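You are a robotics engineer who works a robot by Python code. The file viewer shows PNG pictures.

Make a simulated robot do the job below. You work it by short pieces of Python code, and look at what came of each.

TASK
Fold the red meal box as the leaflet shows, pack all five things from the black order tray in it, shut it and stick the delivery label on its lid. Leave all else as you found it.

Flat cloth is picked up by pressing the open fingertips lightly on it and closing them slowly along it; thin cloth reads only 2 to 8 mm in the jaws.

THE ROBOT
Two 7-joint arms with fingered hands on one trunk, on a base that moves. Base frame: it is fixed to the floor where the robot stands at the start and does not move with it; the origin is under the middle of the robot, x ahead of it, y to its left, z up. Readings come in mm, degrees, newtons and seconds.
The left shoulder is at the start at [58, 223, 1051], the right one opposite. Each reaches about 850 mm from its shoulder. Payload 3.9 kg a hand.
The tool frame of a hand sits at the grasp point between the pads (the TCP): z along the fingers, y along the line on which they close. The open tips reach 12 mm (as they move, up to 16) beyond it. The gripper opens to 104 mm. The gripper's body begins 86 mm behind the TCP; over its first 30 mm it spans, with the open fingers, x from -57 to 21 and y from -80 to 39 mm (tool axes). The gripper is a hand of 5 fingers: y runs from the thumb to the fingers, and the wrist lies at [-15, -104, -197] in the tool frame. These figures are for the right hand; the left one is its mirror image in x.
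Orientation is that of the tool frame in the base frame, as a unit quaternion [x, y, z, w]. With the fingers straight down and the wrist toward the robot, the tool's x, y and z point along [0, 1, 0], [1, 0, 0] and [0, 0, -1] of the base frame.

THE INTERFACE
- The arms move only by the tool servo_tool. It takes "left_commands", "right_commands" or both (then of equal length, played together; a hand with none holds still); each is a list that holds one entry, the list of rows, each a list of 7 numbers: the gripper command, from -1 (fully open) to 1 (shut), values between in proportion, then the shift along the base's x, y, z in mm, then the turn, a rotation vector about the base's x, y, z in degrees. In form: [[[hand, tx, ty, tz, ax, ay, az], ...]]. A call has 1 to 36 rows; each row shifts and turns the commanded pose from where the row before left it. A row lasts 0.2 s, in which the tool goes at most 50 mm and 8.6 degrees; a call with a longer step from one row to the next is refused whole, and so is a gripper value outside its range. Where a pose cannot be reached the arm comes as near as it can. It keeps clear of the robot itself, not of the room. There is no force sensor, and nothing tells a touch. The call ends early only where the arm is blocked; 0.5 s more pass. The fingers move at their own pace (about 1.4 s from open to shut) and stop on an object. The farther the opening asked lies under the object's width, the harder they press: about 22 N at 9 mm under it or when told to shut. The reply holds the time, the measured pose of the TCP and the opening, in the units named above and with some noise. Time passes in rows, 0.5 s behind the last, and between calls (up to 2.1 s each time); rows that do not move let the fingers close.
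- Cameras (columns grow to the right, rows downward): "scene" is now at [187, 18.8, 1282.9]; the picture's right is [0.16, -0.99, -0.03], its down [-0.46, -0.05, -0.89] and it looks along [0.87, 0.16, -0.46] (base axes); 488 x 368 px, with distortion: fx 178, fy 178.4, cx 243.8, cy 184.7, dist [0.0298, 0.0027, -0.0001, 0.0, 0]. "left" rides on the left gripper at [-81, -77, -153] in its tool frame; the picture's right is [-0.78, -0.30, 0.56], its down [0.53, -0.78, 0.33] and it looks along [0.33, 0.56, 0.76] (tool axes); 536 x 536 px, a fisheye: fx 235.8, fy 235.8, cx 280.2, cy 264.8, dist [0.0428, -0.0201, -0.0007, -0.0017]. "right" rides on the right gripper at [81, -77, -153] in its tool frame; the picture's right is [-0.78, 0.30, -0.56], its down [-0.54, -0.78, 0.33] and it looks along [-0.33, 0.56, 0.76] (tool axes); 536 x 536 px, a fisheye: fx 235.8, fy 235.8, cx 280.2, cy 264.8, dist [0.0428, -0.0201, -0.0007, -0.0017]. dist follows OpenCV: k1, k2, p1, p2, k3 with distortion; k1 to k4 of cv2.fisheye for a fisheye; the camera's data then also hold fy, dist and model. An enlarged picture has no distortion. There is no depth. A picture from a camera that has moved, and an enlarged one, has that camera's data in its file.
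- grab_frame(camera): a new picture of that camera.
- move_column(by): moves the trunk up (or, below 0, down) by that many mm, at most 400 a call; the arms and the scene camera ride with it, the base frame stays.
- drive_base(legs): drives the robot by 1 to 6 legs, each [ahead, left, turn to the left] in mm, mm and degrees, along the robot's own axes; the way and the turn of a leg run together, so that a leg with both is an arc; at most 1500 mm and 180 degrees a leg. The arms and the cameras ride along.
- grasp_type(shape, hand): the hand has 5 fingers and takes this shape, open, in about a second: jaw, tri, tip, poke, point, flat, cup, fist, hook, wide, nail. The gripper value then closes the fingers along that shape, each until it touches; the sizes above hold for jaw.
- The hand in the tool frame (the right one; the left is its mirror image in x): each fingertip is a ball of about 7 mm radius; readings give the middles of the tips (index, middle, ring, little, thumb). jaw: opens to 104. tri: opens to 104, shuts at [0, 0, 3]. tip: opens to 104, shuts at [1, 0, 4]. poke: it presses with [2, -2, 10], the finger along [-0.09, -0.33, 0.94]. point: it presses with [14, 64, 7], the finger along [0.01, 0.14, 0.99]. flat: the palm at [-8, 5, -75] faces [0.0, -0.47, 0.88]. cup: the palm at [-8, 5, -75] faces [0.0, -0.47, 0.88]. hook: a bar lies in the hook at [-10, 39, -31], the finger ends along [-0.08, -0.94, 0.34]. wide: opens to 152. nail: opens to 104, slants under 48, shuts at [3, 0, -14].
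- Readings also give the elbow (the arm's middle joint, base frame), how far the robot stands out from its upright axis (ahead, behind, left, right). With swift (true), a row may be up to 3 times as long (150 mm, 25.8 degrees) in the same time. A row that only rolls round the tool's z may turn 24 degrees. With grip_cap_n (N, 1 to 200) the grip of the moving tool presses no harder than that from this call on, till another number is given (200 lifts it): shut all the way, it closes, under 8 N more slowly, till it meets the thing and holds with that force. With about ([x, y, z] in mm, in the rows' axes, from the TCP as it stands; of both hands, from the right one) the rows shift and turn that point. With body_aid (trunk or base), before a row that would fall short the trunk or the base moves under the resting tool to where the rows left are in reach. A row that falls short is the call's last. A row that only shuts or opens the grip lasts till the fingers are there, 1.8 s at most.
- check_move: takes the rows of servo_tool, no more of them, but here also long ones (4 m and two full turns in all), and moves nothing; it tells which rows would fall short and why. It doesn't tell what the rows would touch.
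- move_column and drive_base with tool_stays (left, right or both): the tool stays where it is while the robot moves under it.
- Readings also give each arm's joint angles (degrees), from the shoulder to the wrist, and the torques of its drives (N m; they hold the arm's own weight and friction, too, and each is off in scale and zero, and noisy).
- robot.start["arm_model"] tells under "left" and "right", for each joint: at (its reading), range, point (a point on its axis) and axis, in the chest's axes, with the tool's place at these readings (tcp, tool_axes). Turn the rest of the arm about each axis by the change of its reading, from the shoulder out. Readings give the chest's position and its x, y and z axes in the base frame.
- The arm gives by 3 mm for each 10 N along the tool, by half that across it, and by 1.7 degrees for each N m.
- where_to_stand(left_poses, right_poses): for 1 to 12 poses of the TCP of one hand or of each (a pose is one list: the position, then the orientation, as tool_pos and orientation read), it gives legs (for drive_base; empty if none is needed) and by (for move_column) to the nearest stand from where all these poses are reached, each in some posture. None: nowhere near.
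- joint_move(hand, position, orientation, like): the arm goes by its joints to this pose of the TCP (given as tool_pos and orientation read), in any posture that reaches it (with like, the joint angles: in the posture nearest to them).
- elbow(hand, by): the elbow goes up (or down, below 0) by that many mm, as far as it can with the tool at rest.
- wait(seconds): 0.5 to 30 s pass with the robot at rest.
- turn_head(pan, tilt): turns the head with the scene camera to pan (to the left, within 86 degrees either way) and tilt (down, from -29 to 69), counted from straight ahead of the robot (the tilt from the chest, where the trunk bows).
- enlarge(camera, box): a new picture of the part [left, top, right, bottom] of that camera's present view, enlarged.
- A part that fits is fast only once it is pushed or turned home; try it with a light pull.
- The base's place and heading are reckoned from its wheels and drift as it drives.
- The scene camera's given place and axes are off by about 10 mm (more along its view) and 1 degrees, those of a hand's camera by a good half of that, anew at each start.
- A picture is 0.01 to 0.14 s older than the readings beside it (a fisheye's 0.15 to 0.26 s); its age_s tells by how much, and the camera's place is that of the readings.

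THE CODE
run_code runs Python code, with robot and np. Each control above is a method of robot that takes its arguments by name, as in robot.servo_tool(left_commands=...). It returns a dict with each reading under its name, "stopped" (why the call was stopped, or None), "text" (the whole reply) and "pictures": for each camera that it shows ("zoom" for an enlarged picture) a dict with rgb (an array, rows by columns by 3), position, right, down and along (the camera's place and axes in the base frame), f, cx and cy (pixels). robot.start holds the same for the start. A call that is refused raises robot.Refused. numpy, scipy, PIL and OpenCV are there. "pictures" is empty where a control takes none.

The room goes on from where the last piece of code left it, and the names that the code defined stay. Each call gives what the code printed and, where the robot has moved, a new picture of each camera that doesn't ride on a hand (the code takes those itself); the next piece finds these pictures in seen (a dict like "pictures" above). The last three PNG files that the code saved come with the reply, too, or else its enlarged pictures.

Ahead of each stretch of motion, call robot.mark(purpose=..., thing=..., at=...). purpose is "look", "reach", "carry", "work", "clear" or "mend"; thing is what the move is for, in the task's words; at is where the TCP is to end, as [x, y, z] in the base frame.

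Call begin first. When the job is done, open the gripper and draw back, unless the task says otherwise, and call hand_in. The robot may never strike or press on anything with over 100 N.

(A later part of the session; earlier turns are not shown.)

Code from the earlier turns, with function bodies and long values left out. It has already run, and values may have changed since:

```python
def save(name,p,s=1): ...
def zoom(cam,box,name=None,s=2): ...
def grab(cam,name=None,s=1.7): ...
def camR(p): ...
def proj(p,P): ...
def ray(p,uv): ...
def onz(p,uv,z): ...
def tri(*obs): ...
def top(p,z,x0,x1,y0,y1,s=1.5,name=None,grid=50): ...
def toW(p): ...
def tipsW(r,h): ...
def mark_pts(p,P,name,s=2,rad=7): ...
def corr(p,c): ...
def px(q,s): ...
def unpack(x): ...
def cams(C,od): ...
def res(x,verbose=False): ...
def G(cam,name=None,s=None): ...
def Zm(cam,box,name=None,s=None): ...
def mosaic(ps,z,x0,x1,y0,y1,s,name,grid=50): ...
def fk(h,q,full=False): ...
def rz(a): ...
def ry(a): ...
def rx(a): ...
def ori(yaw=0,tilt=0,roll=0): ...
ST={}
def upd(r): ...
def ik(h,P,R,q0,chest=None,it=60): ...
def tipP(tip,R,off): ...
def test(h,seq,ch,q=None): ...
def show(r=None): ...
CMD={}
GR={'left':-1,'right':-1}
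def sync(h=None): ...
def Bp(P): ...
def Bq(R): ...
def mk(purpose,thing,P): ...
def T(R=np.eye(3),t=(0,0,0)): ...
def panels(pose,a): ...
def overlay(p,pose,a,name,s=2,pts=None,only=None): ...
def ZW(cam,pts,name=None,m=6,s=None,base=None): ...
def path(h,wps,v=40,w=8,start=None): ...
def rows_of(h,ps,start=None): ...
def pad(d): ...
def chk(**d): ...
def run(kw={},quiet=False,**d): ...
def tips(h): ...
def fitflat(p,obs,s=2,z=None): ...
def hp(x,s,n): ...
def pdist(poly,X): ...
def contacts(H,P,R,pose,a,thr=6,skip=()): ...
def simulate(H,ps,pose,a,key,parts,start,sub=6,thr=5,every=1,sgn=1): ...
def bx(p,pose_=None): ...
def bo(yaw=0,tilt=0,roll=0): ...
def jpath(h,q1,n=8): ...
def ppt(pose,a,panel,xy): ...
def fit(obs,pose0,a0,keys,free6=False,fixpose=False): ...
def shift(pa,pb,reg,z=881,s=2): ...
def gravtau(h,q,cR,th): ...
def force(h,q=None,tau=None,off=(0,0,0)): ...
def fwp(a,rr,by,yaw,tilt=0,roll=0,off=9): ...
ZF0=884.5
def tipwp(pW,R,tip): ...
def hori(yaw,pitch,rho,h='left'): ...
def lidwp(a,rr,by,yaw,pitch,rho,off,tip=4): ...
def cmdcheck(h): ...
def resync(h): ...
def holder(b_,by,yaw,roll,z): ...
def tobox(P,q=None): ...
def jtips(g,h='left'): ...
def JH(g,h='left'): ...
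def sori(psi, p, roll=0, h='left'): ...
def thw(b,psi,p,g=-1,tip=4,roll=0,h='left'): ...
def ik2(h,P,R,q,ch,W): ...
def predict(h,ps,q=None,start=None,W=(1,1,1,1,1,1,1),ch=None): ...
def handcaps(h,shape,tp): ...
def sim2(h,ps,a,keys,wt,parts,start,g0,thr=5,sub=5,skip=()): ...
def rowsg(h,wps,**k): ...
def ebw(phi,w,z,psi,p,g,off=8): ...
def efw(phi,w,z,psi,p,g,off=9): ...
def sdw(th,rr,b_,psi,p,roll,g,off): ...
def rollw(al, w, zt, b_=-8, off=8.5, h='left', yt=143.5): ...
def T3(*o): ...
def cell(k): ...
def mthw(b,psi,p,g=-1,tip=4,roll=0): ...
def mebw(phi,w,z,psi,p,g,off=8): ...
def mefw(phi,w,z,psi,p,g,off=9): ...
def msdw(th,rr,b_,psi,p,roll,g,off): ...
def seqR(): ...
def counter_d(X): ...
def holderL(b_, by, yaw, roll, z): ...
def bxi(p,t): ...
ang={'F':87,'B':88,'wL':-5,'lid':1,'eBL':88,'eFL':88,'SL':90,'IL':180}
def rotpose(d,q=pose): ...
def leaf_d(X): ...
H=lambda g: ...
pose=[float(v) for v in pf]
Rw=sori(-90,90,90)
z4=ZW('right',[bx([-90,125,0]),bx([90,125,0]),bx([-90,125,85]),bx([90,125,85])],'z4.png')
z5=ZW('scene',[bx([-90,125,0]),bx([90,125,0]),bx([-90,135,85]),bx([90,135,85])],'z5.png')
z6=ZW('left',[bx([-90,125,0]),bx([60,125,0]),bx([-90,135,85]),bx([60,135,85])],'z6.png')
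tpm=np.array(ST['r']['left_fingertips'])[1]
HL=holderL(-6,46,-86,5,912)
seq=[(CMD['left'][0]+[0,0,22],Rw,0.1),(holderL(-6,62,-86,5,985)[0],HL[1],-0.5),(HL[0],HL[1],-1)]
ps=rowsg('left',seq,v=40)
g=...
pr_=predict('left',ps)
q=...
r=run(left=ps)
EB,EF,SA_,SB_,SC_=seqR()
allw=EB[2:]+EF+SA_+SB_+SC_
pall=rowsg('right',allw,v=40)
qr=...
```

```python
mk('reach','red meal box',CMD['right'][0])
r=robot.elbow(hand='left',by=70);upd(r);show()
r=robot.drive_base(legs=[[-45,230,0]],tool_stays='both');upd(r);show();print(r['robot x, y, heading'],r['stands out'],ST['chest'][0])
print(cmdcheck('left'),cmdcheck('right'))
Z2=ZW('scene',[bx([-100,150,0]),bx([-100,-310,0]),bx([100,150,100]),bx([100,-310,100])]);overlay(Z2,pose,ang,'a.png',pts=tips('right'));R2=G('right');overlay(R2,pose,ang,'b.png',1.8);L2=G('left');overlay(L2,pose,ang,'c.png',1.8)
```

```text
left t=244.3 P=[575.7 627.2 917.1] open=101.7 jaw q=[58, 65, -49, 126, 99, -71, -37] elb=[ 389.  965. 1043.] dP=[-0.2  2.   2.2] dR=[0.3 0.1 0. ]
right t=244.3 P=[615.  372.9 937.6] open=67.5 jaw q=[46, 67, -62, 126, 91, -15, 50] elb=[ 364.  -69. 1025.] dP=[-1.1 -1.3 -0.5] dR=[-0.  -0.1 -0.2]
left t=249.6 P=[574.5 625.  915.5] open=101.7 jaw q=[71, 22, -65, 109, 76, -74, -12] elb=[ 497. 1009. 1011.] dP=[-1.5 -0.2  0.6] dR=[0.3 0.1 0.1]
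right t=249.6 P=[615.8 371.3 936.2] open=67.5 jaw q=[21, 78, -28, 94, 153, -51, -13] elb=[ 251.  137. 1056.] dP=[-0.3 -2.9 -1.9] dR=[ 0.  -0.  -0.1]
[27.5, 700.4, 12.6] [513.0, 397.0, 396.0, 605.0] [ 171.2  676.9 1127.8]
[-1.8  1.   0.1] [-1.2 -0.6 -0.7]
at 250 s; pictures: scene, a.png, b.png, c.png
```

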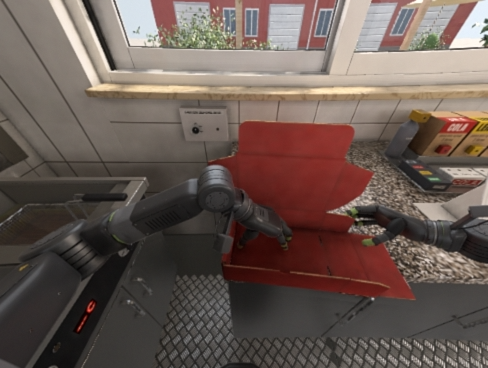

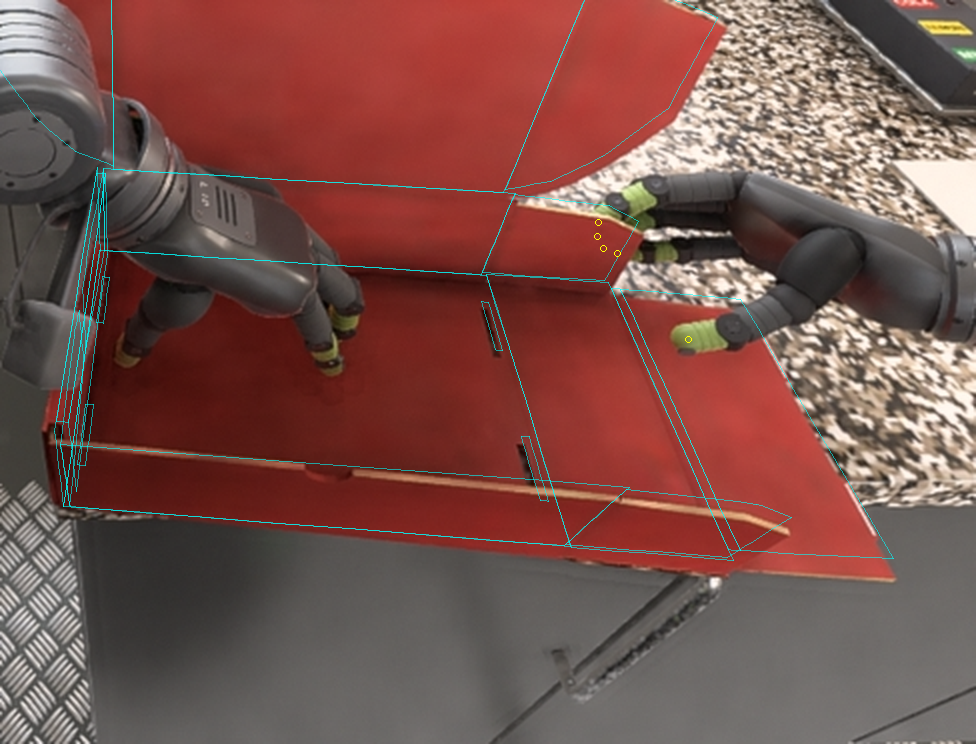

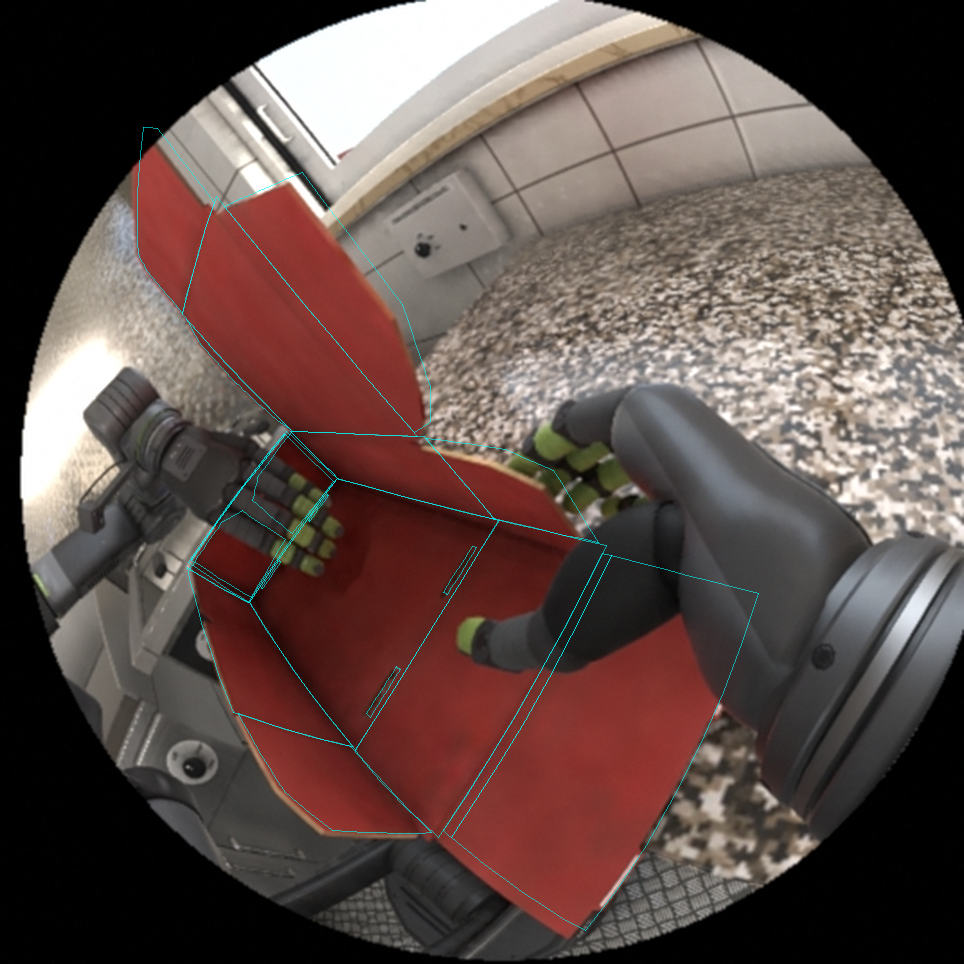

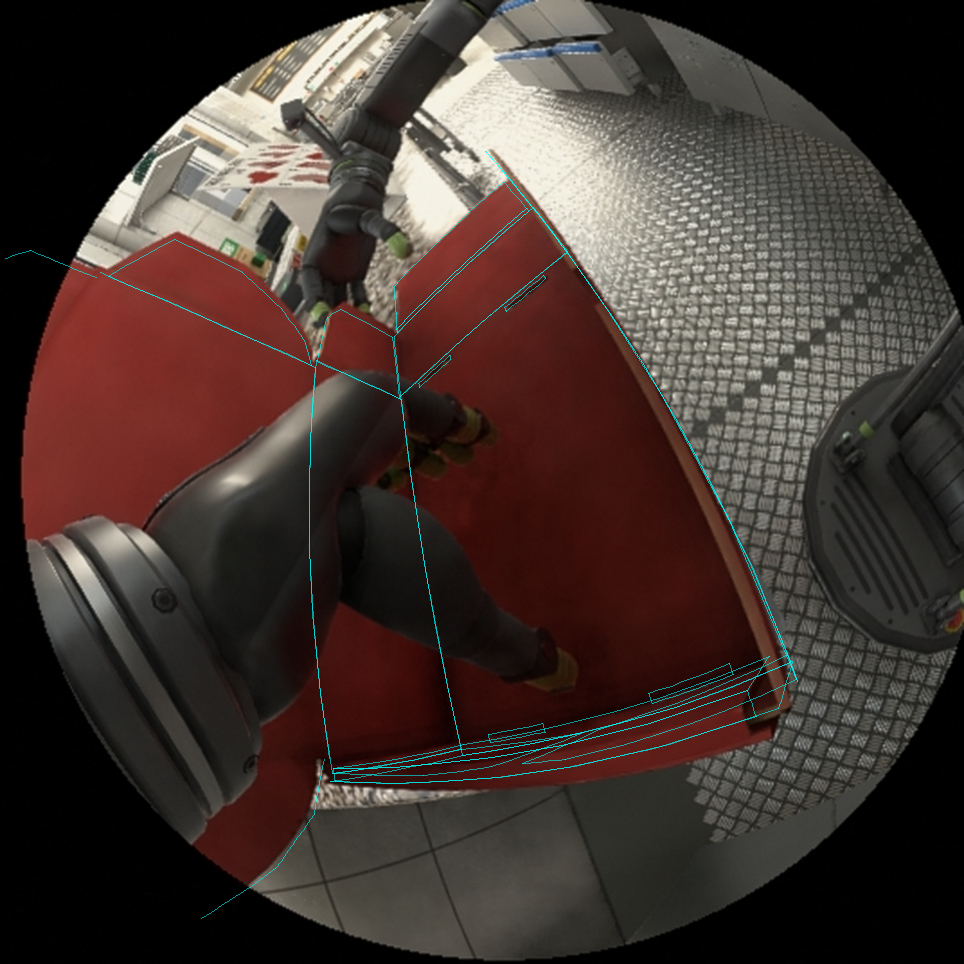

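```python
obs=[(Z2,2,(895,579),'IR',(78,-80)),(Z2,2,(52,439),'F',(81,-130)),(Z2,2,(521,445),'floor',(-28,-127)),(Z2,2,(484,302),'floor',(64,-127)),(Z2,2,(498,356),'floor',(28,-127)),(Z2,2,(621,497),'F',(81,130)),
(R2,1.8,(568,939),'IR',(78,-80)),(R2,1.8,(399,669),'floor',(-28,-127)),(L2,1.8,(774,737),'SL',(82,87))]
pf,af=fit(obs,pose,ang,['F']);pose=[float(v) for v in pf];ang['F']=round(af['F'])
for h in('left','right'): CMD[h]=(CMD[h][0]+cmdcheck(h),CMD[h][1])
print(np.round(tobox(tips('right')),1))
EB,EF,SA_,SB_,SC_=seqR()
EB=[mebw(15,60,40,-106,22,-0.3),mebw(40,60,40,-103,22,-0.3),mebw(65,60,40,-98,22,-0.3),mebw(88,60,40,-92,22,-0.3),mebw(106,60,40,-88,22,-0.3)]
ps=rowsg('right',EB+EF,v=32)
HL=holderL(-6,46,-86,5,884)
sim2('right',ps,ang,['eBR','eFR'],[1,1],['eBR','eFR'],CMD['right'],GR['right'],thr=5)
for q,e,pts in predict('right',ps)[::3]: print(np.round(q),round(e,1),np.round(pts[3]),np.round(pts[5]))
print(np.round(tobox(HL[0]+jtips(-1)@HL[1].T),1))
```

```text
pose [576.7 581.6  -5. ] {'F': 85.2, 'B': 88.0, 'wL': -5.0, 'lid': 1.0, 'eBL': 88.0, 'eFL': 88.0, 'SL': 90.0, 'IL': 180.0} res [1.8 0.4 1.7 2.9 0.7 0.3 1.1 4.  1.1]
[[  95.4 -189.6   55.9]
 [  96.9 -195.4   40.5]
 [  99.1 -204.4   26.8]
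 [ 105.1 -219.4   16.5]
 [  15.3 -215.1   50.9]]
0 [  42. -201.   52.] -0.3 {'eBR': 18, 'eFR': 0} [('eBR', 'idx', -0.1), ('eBR', 'mid', 4.2)]
1 [  17. -190.   52.] -0.3 {'eBR': 44, 'eFR': 0} [('eBR', 'idx', -0.2)]
2 [  -2. -168.   52.] -0.3 {'eBR': 70, 'eFR': 0} [('eBR', 'idx', -0.1)]
3 [ -11. -141.   52.] -0.3 {'eBR': 94, 'eFR': 0} [('eBR', 'idx', -0.1)]
4 [ -11. -119.   52.] -0.3 {'eBR': 112, 'eFR': 0} [('eBR', 'idx', -0.2)]
5 [ -11. -136.   53.] -0.3 {'eBR': 112, 'eFR': 0} []
6 [ -10. -152.   54.] -0.3 {'eBR': 112, 'eFR': 0} []
7 [  -6. -180.   55.] -0.4 {'eBR': 112, 'eFR': 0} []
8 [  -1. -208.   56.] -0.5 {'eBR': 112, 'eFR': 0} []
9 [   4. -236.   57.] -0.6 {'eBR': 112, 'eFR': 0} []
10 [ -17. -240.   58.] -0.8 {'eBR': 112, 'eFR': 0} []
11 [ -37. -244.   59.] -1.0 {'eBR': 112, 'eFR': 0} []
12 [ -44. -227.   57.] -1.0 {'eBR': 112, 'eFR': 0} [('eFR', 'thumb', 1.5)]
13 [ -51. -210.   55.] -1.0 {'eBR': 112, 'eFR': 0} [('eFR', 'thumb', 4.3)]
14 [ -34. -206.   53.] -1.0 {'eBR': 112, 'eFR': 9} [('eFR', 'thumb', -0.1)]
15 [ -17. -202.   51.] -1.0 {'eBR': 112, 'eFR': 24} [('eFR', 'thumb', -0.1)]
16 [   3. -186.   51.] -0.8 {'eBR': 112, 'eFR': 49} [('eFR', 'thumb', -0.2)]
17 [   9. -162.   51.] -0.4 {'eBR': 112, 'eFR': 73} [('eFR', 'thumb', -0.1)]
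18 [   9. -135.   51.] -0.12 {'eBR': 112, 'eFR': 96} [('eFR', 'thumb', -0.1)]
19 [   5. -118.   51.] -0.05 {'eBR': 118, 'eFR': 111} [('eBR', 'idx', -0.2), ('eFR', 'thumb', 0.0), ('eBR', 'mid', 4.8)]
20 [   2. -109.   51.] -0.05 {'eBR': 125, 'eFR': 120} [('eBR', 'idx', -0.1), ('eFR', 'thumb', -0.1), ('eBR', 'mid', 4.4)]
21 [   2. -137.   55.] -0.05 {'eBR': 125, 'eFR': 120} []
22 [   1. -165.   59.] -0.05 {'eBR': 125, 'eFR': 120} []
23 [   1. -192.   63.] -0.05 {'eBR': 125, 'eFR': 120} []
[ 17.  81. -27.  97. 157. -48. -15.] 0.1 [ 243.  132. 1067.] [535. 173. 996.]
[-46.  77.  29. 125. 144. -18.  -3.] 0.0 [ 175.  131. 1071.] [439. 260. 996.]
[-50.  76.  34. 125. 142. -18.  -0.] 0.1 [ 163.  133. 1070.] [433. 252. 998.]
[-49.  69.  41. 114. 144. -35.  -3.] 0.2 [ 135.  143. 1050.] [ 433.  172. 1001.]
[-63.  58.  51. 127. 135. -27.   5.] 0.0 [  66.  168. 1049.] [ 364.  204. 1001.]
[-61.  65.  45. 128. 133. -16.   7.] 0.0 [ 105.  149. 1060.] [390. 229. 995.]
[-36.  81.  18. 124. 146. -14.  -2.] 0.0 [ 196.  129. 1076.] [453. 268. 995.]
[-43.  80.  26. 125. 144. -14.  -1.] 0.0 [ 187.  129. 1077.] [446. 267. 999.]
[[ -5.7 -12.8  -0.6]
 [ 11.7 -12.3   0.4]
 [ 28.3 -12.1   5.2]
 [ 41.9  -8.3  25.8]
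 [ -7.5 104.7  -0.2]]
at 250 s; pictures: scene
```

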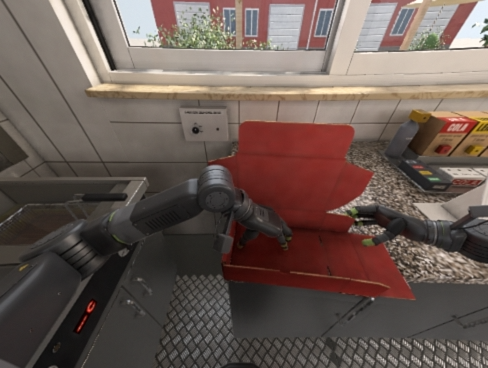

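```python
EF=[mebw(80,62,42,-90,22,-0.3,12),mthw([-45,232,56],-88,22,-0.6),mthw([-106,236,57],-82,22,-1),mthw([-110,196,54],-78,22,-1),mefw(22,60,50,-79,22,-1),mefw(48,60,50,-82,22,-0.8),mefw(72,60,50,-86,22,-0.4),mefw(96,60,50,-90,22,-0.12),mefw(112,60,50,-90,22,-0.05),mefw(122,60,50,-90,22,-0.05)]
mk('reach','red meal box',HL[0])
r=run(left=path('left',[(HL[0]+[0,0,7],HL[1],-1,1),(HL[0],HL[1],-1,1)]),quiet=True);print(force('left'))
ps=rowsg('right',EB+EF,v=32)
mk('work','right ears of the box',EF[-1][0])
r=run(right=ps);print(force('left'),force('right'))
L1=G('left');overlay(L1,pose,{**ang,'F':88,'eBR':122,'eFR':122},'a.png',1.8)
if not r['stopped']:
    out=mthw([-34,190,62],-90,22,-0.05)
    mk('clear','red meal box',out[0])
    r=run(right=rowsg('right',[out],v=35))
aa={**ang,'F':88,'eBR':88,'eFR':88}
Z2=ZW('scene',[bx([-100,0,0]),bx([-100,-250,0]),bx([100,0,100]),bx([100,-250,100])]);overlay(Z2,pose,aa,'b.png',pts=tips('right'));R2=G('right');overlay(R2,pose,aa,'c.png',1.8);L2=G('left')
```

```text
(array([  1.9,  -1.5, -11.7]), array([ 1. , -0.1, -1. , -0.1,  0.2, -0. ,  0. ]))
left t=255.7 P=[575.2 625.9 892. ] open=96.6 jaw q=[68, 22, -66, 108, 75, -71, -16] elb=[ 491. 1013.  994.] dP=[-2.  -1.7  5.1] dR=[-0.4 -0.3  0.3]
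right t=255.7 P=[567.4 471.2 936.8] open=75.6 jaw q=[-22, 72, 8, 128, 108, -18, 31] elb=[ 186.  144. 1028.] dP=[-1.8 -2.5  1.4] dR=[-0.1 -0.2  0.1]
(array([  2.1,  -3.6, -11.4]), array([ 1.4, -0.3, -1.3, -0.4,  0.4, -0.3,  0.1])) (array([-5.5, -6.4, -1.7]), array([ 0.1,  2.8, -0.2,  0. ,  0.3,  0.4, -0. ]))
left t=258.0 P=[575.2 625.8 892.3] open=91.9 jaw q=[68, 22, -66, 108, 75, -71, -16] elb=[ 489. 1010.  997.] dP=[-1.9 -1.8  5.4] dR=[-0.3 -0.2  0.2]
right t=258.0 P=[560.  390.5 947.4] open=54.3 jaw q=[-28, 59, 30, 119, 119, -41, 18] elb=[141. 168. 985.] dP=[-0.8  0.5 -0. ] dR=[-0.  -0.2 -0.1]
at 260 s; pictures: scene, a.png, b.png, c.png
```

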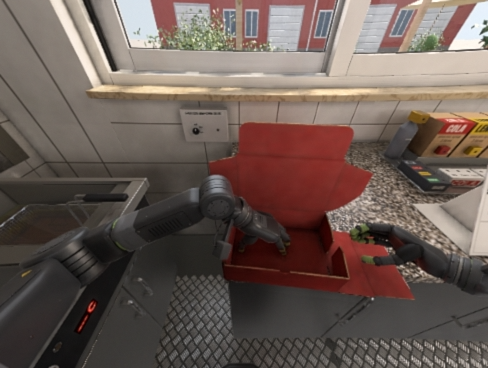

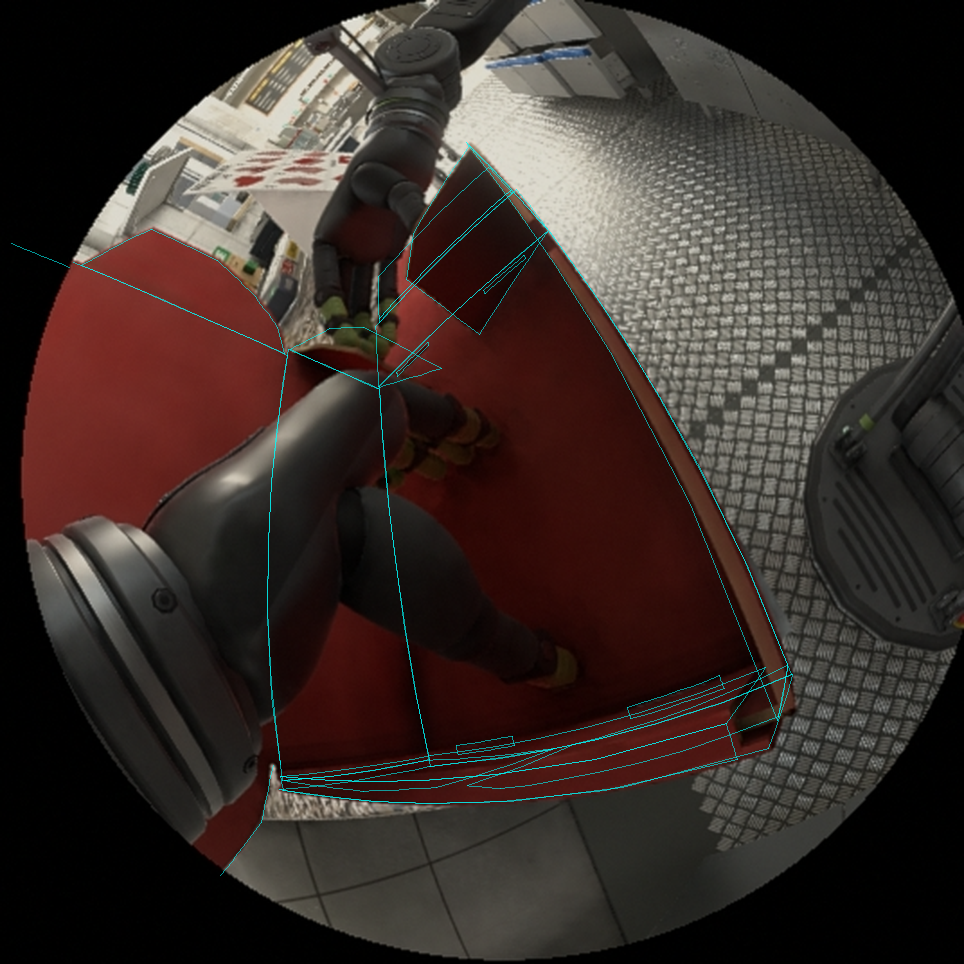

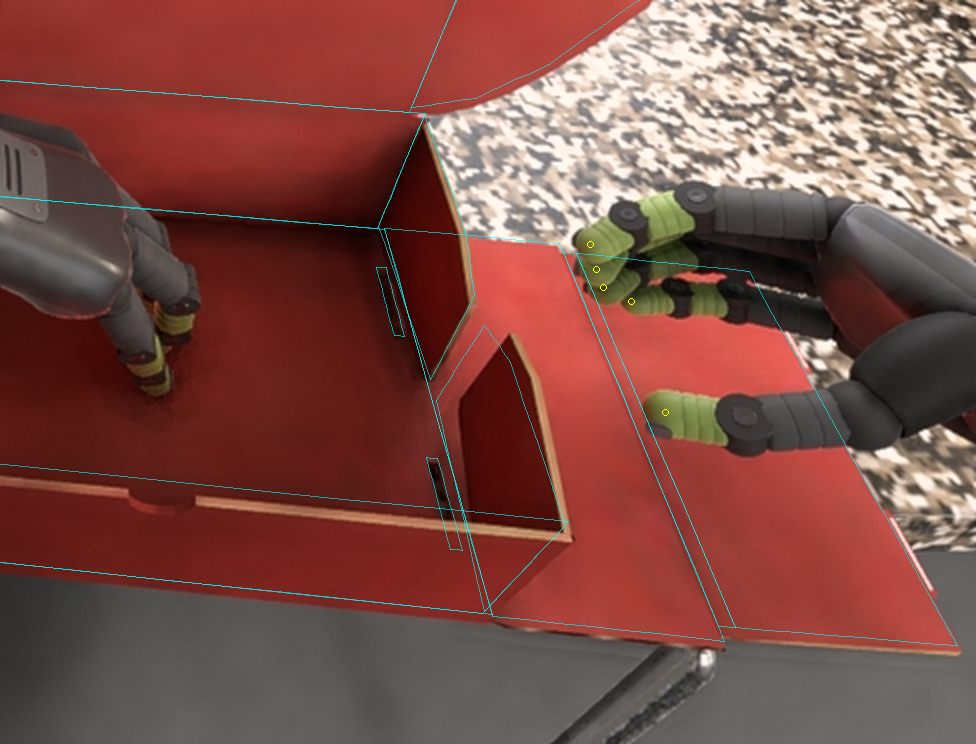

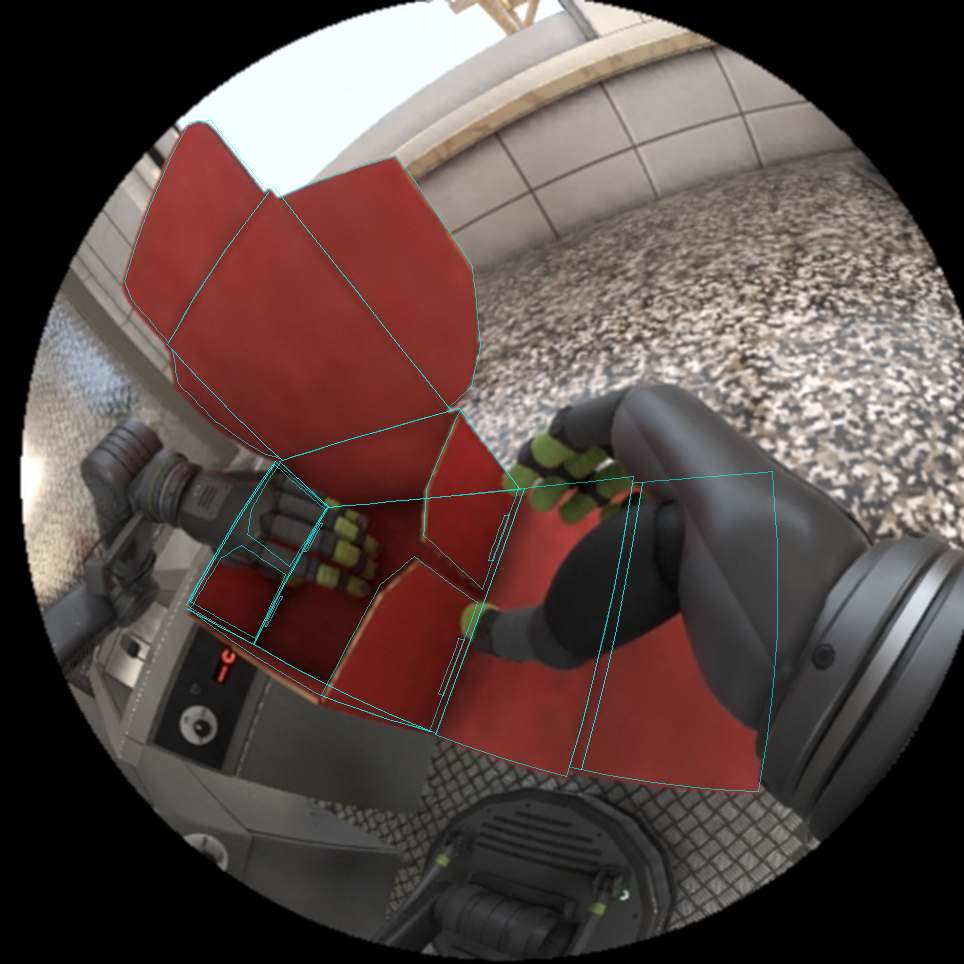

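```python
ang.update({'F':85,'eBR':89,'eFR':82})
for q in [(915,541),(970,541),(940,552)]: print(np.round(onz(Z2,px(q,2),882),1),np.round(tobox(onz(Z2,px(q,2),882)),1))
print(np.round(tobox(onz(Z2,px((960,652),2),ZF0)),1),np.round(tobox(onz(R2,px((759,791),1.8),ZF0)),1))
SA=[mthw([-62,252,72],-75,23,0.6,tip=0),mthw([-118,280,45],-58,22,0.8,tip=0),mthw([-116,285,-12],-55,20,0.8,tip=0),msdw(0,122,-61,-55,20,0,0.8,32)]
SB=[msdw(12,122,-57,-55,25,5,0.8,26),msdw(28,124,-46,-58,34,16,0.7,22),msdw(45,128,-36,-65,42,34,0.4,18),msdw(62,132,-28,-74,46,54,0,14),msdw(77,136,-20,-83,46,74,-0.4,12),msdw(89,140,-14,-90,44,88,-0.7,10)]
psA=rowsg('right',SA,v=40)
for P,R,g in rowsg('right',SA,v=14): print(np.round(tobox(P)),contacts(H(g),P,R,pose,ang,12))
psAB=rowsg('right',SA+SB,v=40)
sim2('right',psAB[len(psA):],ang,['SR'],[1],['SR','IR'],SA[-1][:2],0.8,thr=10)
for q,e,pts in predict('right',psAB)[::2]: print(np.round(q),round(e,1),np.round(pts[3]),np.round(pts[5]))
chk(right=psAB)
```

```text
[508.9 278.6 882. ] [ -41.1 -307.8   -2.5]
[509.2 256.9 882. ] [ -38.9 -329.3   -2.5]
[504.9 271.7 882. ] [ -44.5 -315.1   -2.5]
[ -82.1 -299.2    0. ] [ -79.8 -299.7    0. ]
[  -9. -200.   64.] []
[ -19. -208.   64.] []
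[ -30. -215.   65.] []
[ -40. -223.   65.] []
[ -50. -230.   66.] []
[ -60. -238.   67.] []
[ -70. -246.   67.] []
[ -80. -253.   68.] []
[ -90. -258.   62.] []
[-101. -263.   57.] []
[-111. -268.   52.] []
[-121. -273.   46.] []
[-131. -279.   41.] []
[-131. -279.   29.] []
[-131. -280.   18.] []
[-130. -281.    7.] []
[-130. -282.   -5.] []
[-129. -283.  -16.] []
[-118. -277.  -20.] []
[-107. -271.  -24.] [('IR', 'idx', 9.0)]
[ -96. -265.  -28.] [('IR', 'idx', 3.3)]
[ -85. -259.  -32.] [('IR', 'idx', 3.0)]
[ -74. -253.  -36.] [('IR', 'idx', 3.5)]
0 [ -70. -257.   -5.] 0.8 {'SR': 11} [('IR', 'idx', -0.1), ('counter', 'mid', 9.0)]
1 [ -66. -256.   14.] 0.75 {'SR': 19} [('IR', 'idx', -0.1)]
2 [ -61. -254.   33.] 0.7 {'SR': 27} [('IR', 'idx', -0.1), ('IR', 'thumb', 8.9)]
3 [ -60. -251.   41.] 0.62 {'SR': 31} [('IR', 'idx', -0.1)]
4 [ -59. -249.   50.] 0.55 {'SR': 35} [('IR', 'idx', -0.2)]
5 [ -57. -246.   59.] 0.47 {'SR': 40} [('IR', 'idx', -0.1)]
6 [ -56. -244.   67.] 0.4 {'SR': 44} [('IR', 'idx', -0.1)]
7 [ -54. -239.   73.] 0.3 {'SR': 48} [('IR', 'idx', -0.1)]
8 [ -52. -235.   79.] 0.2 {'SR': 52} [('IR', 'idx', -0.1)]
9 [ -50. -231.   86.] 0.1 {'SR': 56} [('IR', 'idx', -0.1), ('IR', 'mid', 9.0)]
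10 [ -48. -227.   92.] 0.0 {'SR': 60} [('IR', 'idx', -0.2), ('IR', 'mid', 7.3)]
11 [ -44. -222.   94.] -0.1 {'SR': 63} [('IR', 'idx', -0.1), ('IR', 'mid', 5.8)]
12 [ -39. -218.   97.] -0.2 {'SR': 68} [('IR', 'idx', -0.1), ('IR', 'mid', 6.9)]
13 [ -34. -213.  100.] -0.3 {'SR': 71} [('IR', 'idx', -0.2), ('IR', 'mid', 7.3)]
14 [ -30. -208.  102.] -0.4 {'SR': 75} [('IR', 'idx', -0.2), ('IR', 'mid', 5.4)]
15 [ -23. -200.  103.] -0.5 {'SR': 80} [('IR', 'idx', -0.2), ('IR', 'mid', 3.4), ('IR', 'ring', 8.5)]
16 [ -16. -192.  104.] -0.6 {'SR': 84} [('IR', 'idx', -0.2), ('IR', 'mid', 1.4), ('IR', 'ring', 5.0)]
17 [  -9. -184.  106.] -0.7 {'SR': 88} [('IR', 'mid', -0.1), ('IR', 'idx', 0.2), ('IR', 'ring', 2.0)]
[-38.  53.  40. 124. 115. -41.  21.] 0.0 [ 96. 183. 979.] [ 397.  205. 1010.]
[-50.  38.  55. 131. 113. -45.  22.] 0.0 [ 15. 237. 973.] [ 312.  196. 1016.]
[-56.  24.  57. 136. 110. -40.  20.] 0.1 [-38. 302. 971.] [252. 216. 996.]
[-55.  14.  52. 134. 108. -39.  13.] 0.0 [-53. 355. 956.] [223. 230. 953.]
[-49.  15.  42. 130. 101. -33.  13.] 0.0 [-33. 354. 928.] [250. 245. 911.]
[-47.  23.  40. 134.  85. -29.  27.] 0.0 [-13. 312. 931.] [284. 253. 941.]
[-47.  31.  47. 137.  85. -33.  24.] 0.1 [  5. 269. 948.] [304. 242. 992.]
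[-46.  36.  50. 136.  96. -37.  10.] 0.1 [ 21. 248. 952.] [ 318.  227. 1010.]
[-42.  40.  52. 134. 103. -43.  -1.] 0.1 [ 43. 230. 953.] [ 335.  215. 1031.]
[-36.  43.  50. 129. 112. -51. -16.] 0.1 [ 73. 216. 945.] [ 360.  199. 1040.]
[-29.  48.  47. 124. 119. -58. -27.] 0.1 [107. 199. 945.] [ 390.  187. 1053.]
[-20.  52.  39. 118. 126. -65. -40.] 0.1 [145. 187. 945.] [ 428.  176. 1053.]
[ -9.  56.  29. 111. 132. -72. -51.] 0.1 [186. 176. 952.] [ 471.  172. 1056.]
[  5.  57.  15. 104. 136. -79. -62.] 0.1 [233. 176. 953.] [ 519.  179. 1052.]
every row is in reach
right fingertips at the last pose, as now bent (base frame): [[446.0, 533.0, 1012.0], [463.0, 534.0, 1012.0], [479.0, 534.0, 1015.0], [495.0, 529.0, 1024.0], [456.0, 485.0, 963.0]]
at 262 s; pictures: scene
```

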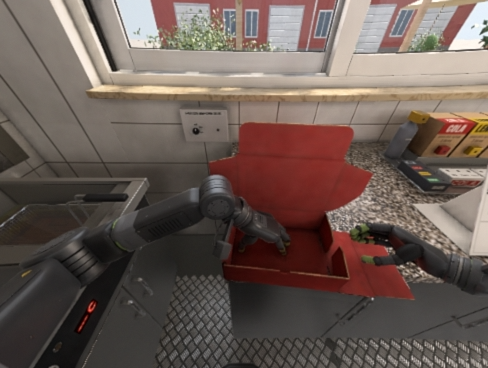

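```python
SA[-1]=msdw(0,122,-64,-55,20,0,0.8,32)
SB[0]=msdw(12,122,-62,-55,24,4,0.8,26);SB[1]=msdw(28,124,-48,-58,34,16,0.7,22)
psA=rowsg('right',SA,v=40)
mk('reach','right side wall of the box',SA[-1][0])
r=run(right=psA,left=path('left',[(CMD['left'][0]+[0,0,-1.5],)]),quiet=True)
if not r['stopped']:
    mk('work','right side wall of the box',SB[-1][0])
    r=run(right=rowsg('right',SB,v=40))
print(force('left'),force('right'))
aa={**ang,'SR':88,'eFR':88}
Z2=ZW('scene',[bx([-100,0,0]),bx([-100,-250,0]),bx([100,0,180]),bx([100,-250,180])]);overlay(Z2,pose,aa,'a.png',pts=tips('right'));R2=G('right');overlay(R2,pose,aa,'b.png',1.8);L2=G('left');overlay(L2,pose,aa,'c.png',1.8)
```

```text
left t=270.8 P=[574.6 624.7 893. ] open=92.0 jaw q=[68, 22, -66, 108, 75, -71, -16] elb=[ 493. 1010.  996.] dP=[-2.5 -2.9  7.6] dR=[-0.4 -0.4  0.2]
right t=270.8 P=[551.  401.3 990. ] open=87.2 jaw q=[14, 53, 11, 100, 135, -86, -63] elb=[266. 194. 934.] dP=[-0.4  1.7 -0. ] dR=[ 0.2 -0.1  0.3]
(array([  2.2,  -1.2, -15.5]), array([ 0.8, -0. , -0.8, -0.2,  0.4,  0.1,  0.1])) (array([-0.8, -5.5, -4.3]), array([-0. ,  0.8, -0.9, -0.3,  1. ,  0.5, -0. ]))
at 273 s; pictures: scene, a.png, b.png, c.png
```

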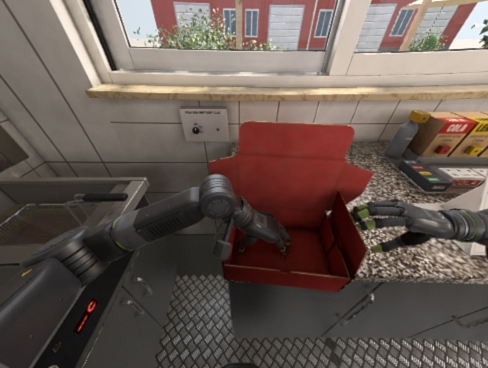

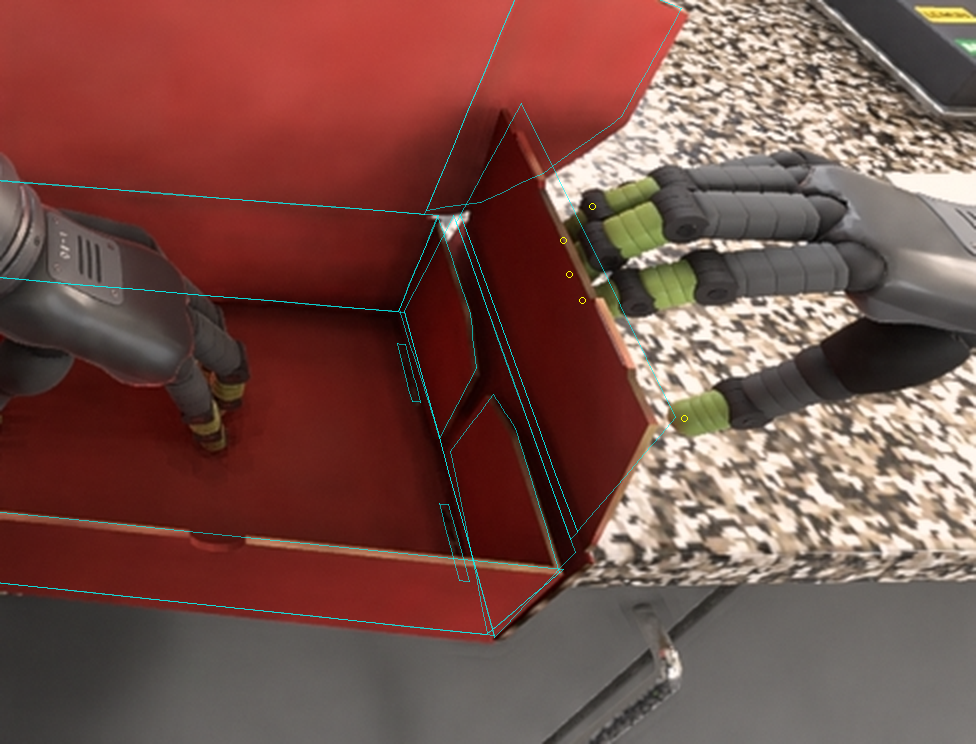

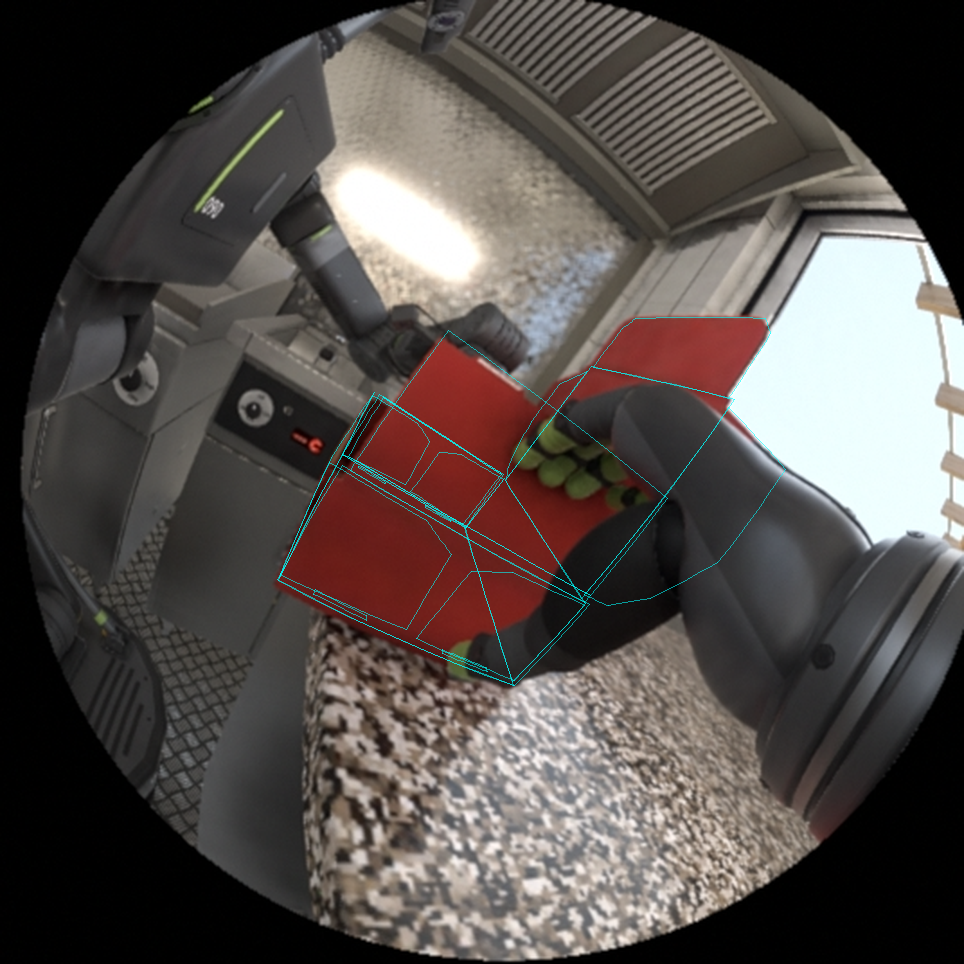

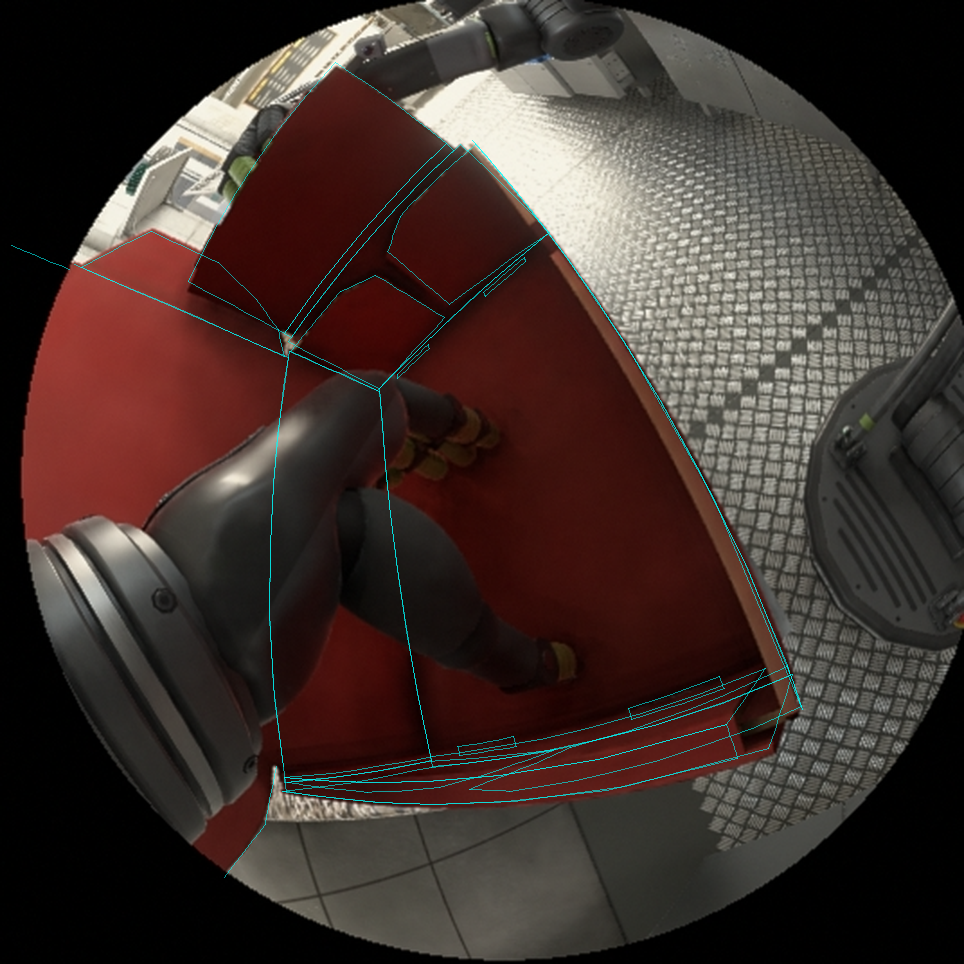

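```python
SC=[rollw(al,w,zt,h='right') for al,w,zt in((25,55,62),(55,55,56),(85,55,50),(110,57,44),(135,62,32),(152,67,22))]
RwR=sori(90,90,90,'right')
fin=[(bx([-8,-126,17]),RwR,0.3,2),(bx([-8,-128,16]),RwR,1,1),(None,None,1,2)]
psC=rowsg('right',SC,v=22)
sim2('right',psC,{**ang,'SR':90,'eFR':88},['IR'],[1],['IR'],CMD['right'],GR['right'],thr=6)
for q,e,pts in predict('right',rowsg('right',SC+fin,v=22))[::2]: print(np.round(q),round(e,1),np.round(pts[3]),np.round(pts[5]))
mk('work','right inner side panel',bx([-8,-128,16]))
r=run(right=rowsg('right',SC+fin,v=22),kw={'grip_cap_n':200})
print(np.round(tobox(tips('right')),1),force('left'),force('right'))
VR=[bx([-90,-135,0]),bx([90,-135,0]),bx([-90,-135,90]),bx([90,-135,90]),bx([-90,-80,0]),bx([90,-80,0])]
z1=ZW('left',VR,'z1.png');z2=ZW('scene',VR,'z2.png')
```

```text
0 [  -9. -166.  104.] -0.57 {'IR': 7} [('IR', 'mid', -0.1), ('IR', 'idx', 0.3), ('IR', 'ring', 2.7)]
1 [  -8. -149.  103.] -0.44 {'IR': 18} [('IR', 'mid', -0.1), ('IR', 'idx', 0.3), ('IR', 'ring', 3.2)]
2 [  -8. -131.  102.] -0.31 {'IR': 29} [('IR', 'mid', -0.1), ('IR', 'idx', 0.2), ('SR', 'thumb', 1.0), ('eFR', 'thumb', 1.8), ('IR', 'ring', 3.6)]
3 [  -8. -127.   98.] -0.33 {'IR': 38} [('IR', 'mid', -0.2), ('IR', 'idx', 0.0), ('SR', 'thumb', 1.1), ('eFR', 'thumb', 1.8), ('IR', 'ring', 3.5)]
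4 [  -8. -123.   95.] -0.36 {'IR': 48} [('IR', 'mid', -0.2), ('IR', 'idx', -0.0), ('SR', 'thumb', 1.1), ('eFR', 'thumb', 1.8), ('IR', 'ring', 3.4)]
5 [  -8. -118.   92.] -0.39 {'IR': 57} [('IR', 'mid', -0.2), ('IR', 'idx', -0.0), ('SR', 'thumb', 1.0), ('eFR', 'thumb', 1.7), ('IR', 'ring', 3.5)]
6 [  -8. -116.   86.] -0.37 {'IR': 67} [('IR', 'mid', -0.1), ('IR', 'idx', 0.0), ('SR', 'thumb', 1.3), ('eFR', 'thumb', 2.0), ('IR', 'ring', 3.5)]
7 [  -8. -113.   81.] -0.35 {'IR': 77} [('IR', 'mid', -0.2), ('IR', 'idx', -0.1), ('SR', 'thumb', 1.3), ('eFR', 'thumb', 2.0), ('IR', 'ring', 3.4)]
8 [  -8. -111.   76.] -0.33 {'IR': 87} [('IR', 'idx', -0.1), ('IR', 'mid', -0.1), ('SR', 'thumb', 1.0), ('eFR', 'thumb', 1.7), ('IR', 'ring', 3.4)]
9 [  -8. -110.   69.] -0.26 {'IR': 99} [('IR', 'idx', -0.1), ('IR', 'mid', -0.1), ('SR', 'thumb', 1.3), ('eFR', 'thumb', 1.9), ('IR', 'ring', 3.4)]
10 [  -8. -109.   61.] -0.19 {'IR': 111} [('IR', 'idx', -0.1), ('IR', 'mid', -0.0), ('SR', 'thumb', 1.0), ('eFR', 'thumb', 1.6), ('IR', 'ring', 3.3)]
11 [  -8. -111.   52.] -0.08 {'IR': 124} [('IR', 'idx', -0.1), ('IR', 'mid', 0.0), ('SR', 'thumb', 1.2), ('eFR', 'thumb', 1.8), ('IR', 'ring', 3.0)]
12 [  -8. -112.   42.] 0.03 {'IR': 136} [('IR', 'idx', -0.1), ('IR', 'mid', 0.1), ('SR', 'thumb', 1.0), ('eFR', 'thumb', 1.7), ('IR', 'ring', 2.8)]
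13 [  -8. -117.   29.] 0.26 {'IR': 153} [('IR', 'idx', -0.2), ('IR', 'mid', -0.0), ('SR', 'thumb', 1.0), ('eFR', 'thumb', 1.7), ('IR', 'ring', 2.1)]
[ 13.  47.  11. 100. 137. -84. -65.] 0.1 [263. 210. 912.] [ 546.  196. 1020.]
[ 12.  36.  10.  98. 141. -83. -71.] 0.1 [264. 257. 868.] [553. 230. 957.]
[ 14.  42.   7. 102. 134. -80. -67.] 0.1 [270. 233. 890.] [553. 237. 996.]
[ 17.  47.   3. 106. 128. -78. -62.] 0.1 [278. 213. 913.] [ 555.  251. 1031.]
[ 22.  51.  -3. 109. 121. -78. -57.] 0.1 [290. 199. 935.] [ 556.  271. 1060.]
[ 29.  54. -10. 112. 112. -79. -50.] 0.0 [308. 190. 957.] [ 559.  300. 1086.]
[ 34.  55. -17. 114. 105. -82. -46.] 0.1 [320. 188. 967.] [ 561.  322. 1094.]
[ 37.  55. -22. 115.  98. -85. -42.] 0.1 [331. 189. 974.] [ 563.  341. 1096.]
[ 39.  55. -25. 116.  95. -87. -41.] 0.0 [336. 190. 977.] [ 563.  349. 1098.]
[ 39.  55. -25. 116.  95. -87. -41.] 0.0 [336. 190. 977.] [ 563.  349. 1098.]
left t=277.5 P=[574.6 625.  892.5] open=90.7 jaw q=[69, 22, -66, 108, 75, -72, -16] elb=[ 489. 1006.  995.] dP=[-2.6 -2.6  7.1] dR=[ 0.1 -0.2  0.1]
right t=277.5 P=[558.9 457.7 902.2] open=34.7 jaw q=[39, 56, -24, 116, 96, -87, -41] elb=[337. 188. 980.] dP=[1.3 2.9 1.7] dR=[0.5 0.  0.1]
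[[ -13.6 -100.2   15. ]
 [   4.1  -98.7   14.8]
 [  19.7  -99.9   17.9]
 [  35.4 -101.4   30.3]
 [  -7.4 -139.9   16.4]] (array([  1.8,   0.8, -13. ]), array([ 1. , -0.1, -1. , -0.2,  0.4,  0.1,  0. ])) (array([ -0.4, -12.1,  -8.4]), array([ 0.1,  0.7, -0.5, -0.4,  1. ,  1. , -0. ]))
at 279 s; pictures: scene, z1.png, z2.png
```

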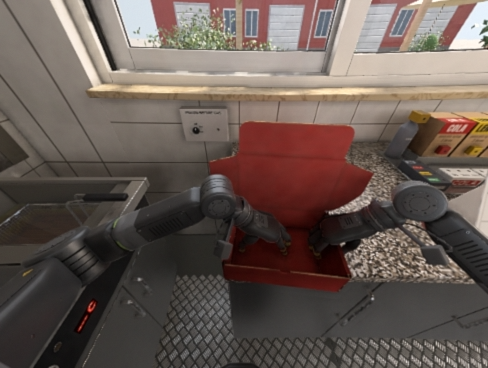

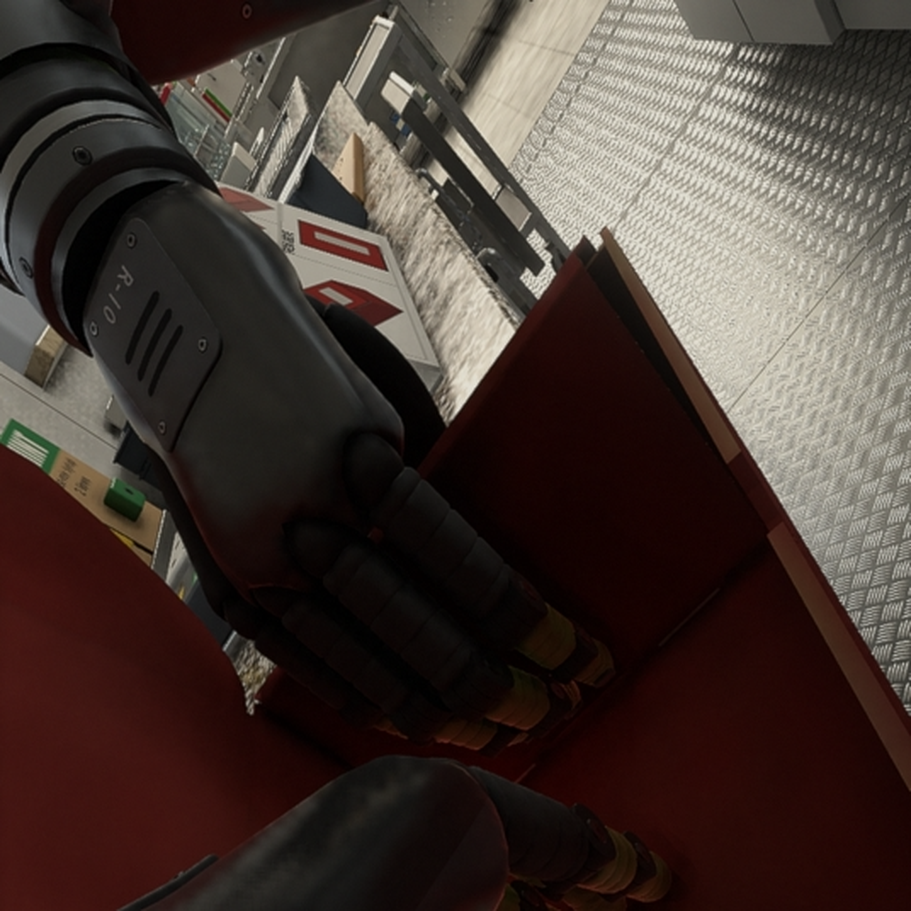

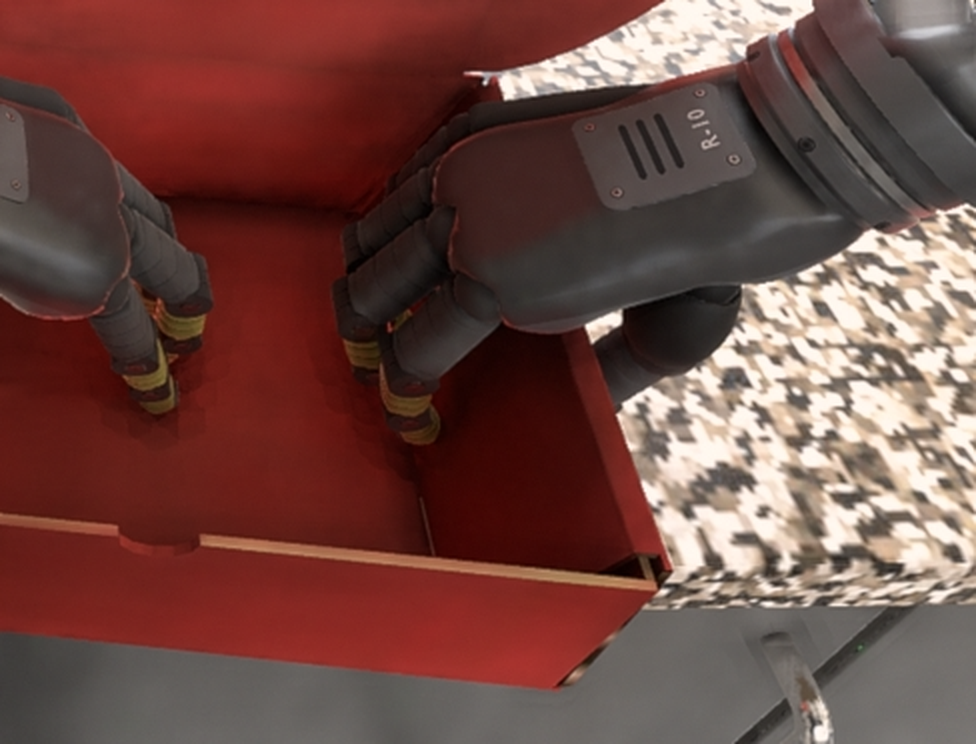

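```python
mk('work','right inner side panel',bx([-8,-135,19]))
pl=path('left',[(CMD['left'][0]+[0,0,-3],None,None,1),(None,None,None,4)])
ps=path('right',[(bx([-8,-128,18]),RwR,1,1),(bx([-8,-135,19]),RwR,1,2),(None,None,1,2)])
r=run(left=pl,right=ps)
print(np.round(tobox(tips('right')),1),force('left'),force('right'))
z2=ZW('scene',VR,'z2.png')
```

```text
left t=281.1 P=[575.1 624.2 892.4] open=91.4 jaw q=[68, 22, -66, 108, 75, -71, -16] elb=[ 491. 1008.  994.] dP=[-2.  -3.4 10. ] dR=[-0.3 -0.3 -0. ]
right t=281.1 P=[556.9 450.8 902.1] open=24.7 jaw q=[39, 57, -24, 116, 97, -87, -42] elb=[334. 188. 979.] dP=[-0.   2.9 -1.4] dR=[0.5 0.2 0.1]
[[ -14.  -111.7   13.7]
 [   2.8 -111.7   14.8]
 [  17.9 -111.1   18.1]
 [  33.8 -113.3   30.5]
 [  -8.6 -141.4   17.5]] (array([  2.7,   3.8, -21. ]), array([ 0.5,  0.2, -0.6, -0.1,  0.5,  0.4,  0.1])) (array([ -1.5, -13.8,  -2.3]), array([ 0.5,  0.6, -0.9, -0.5,  1. ,  0.7,  0. ]))
at 282 s; pictures: scene, z2.png
```

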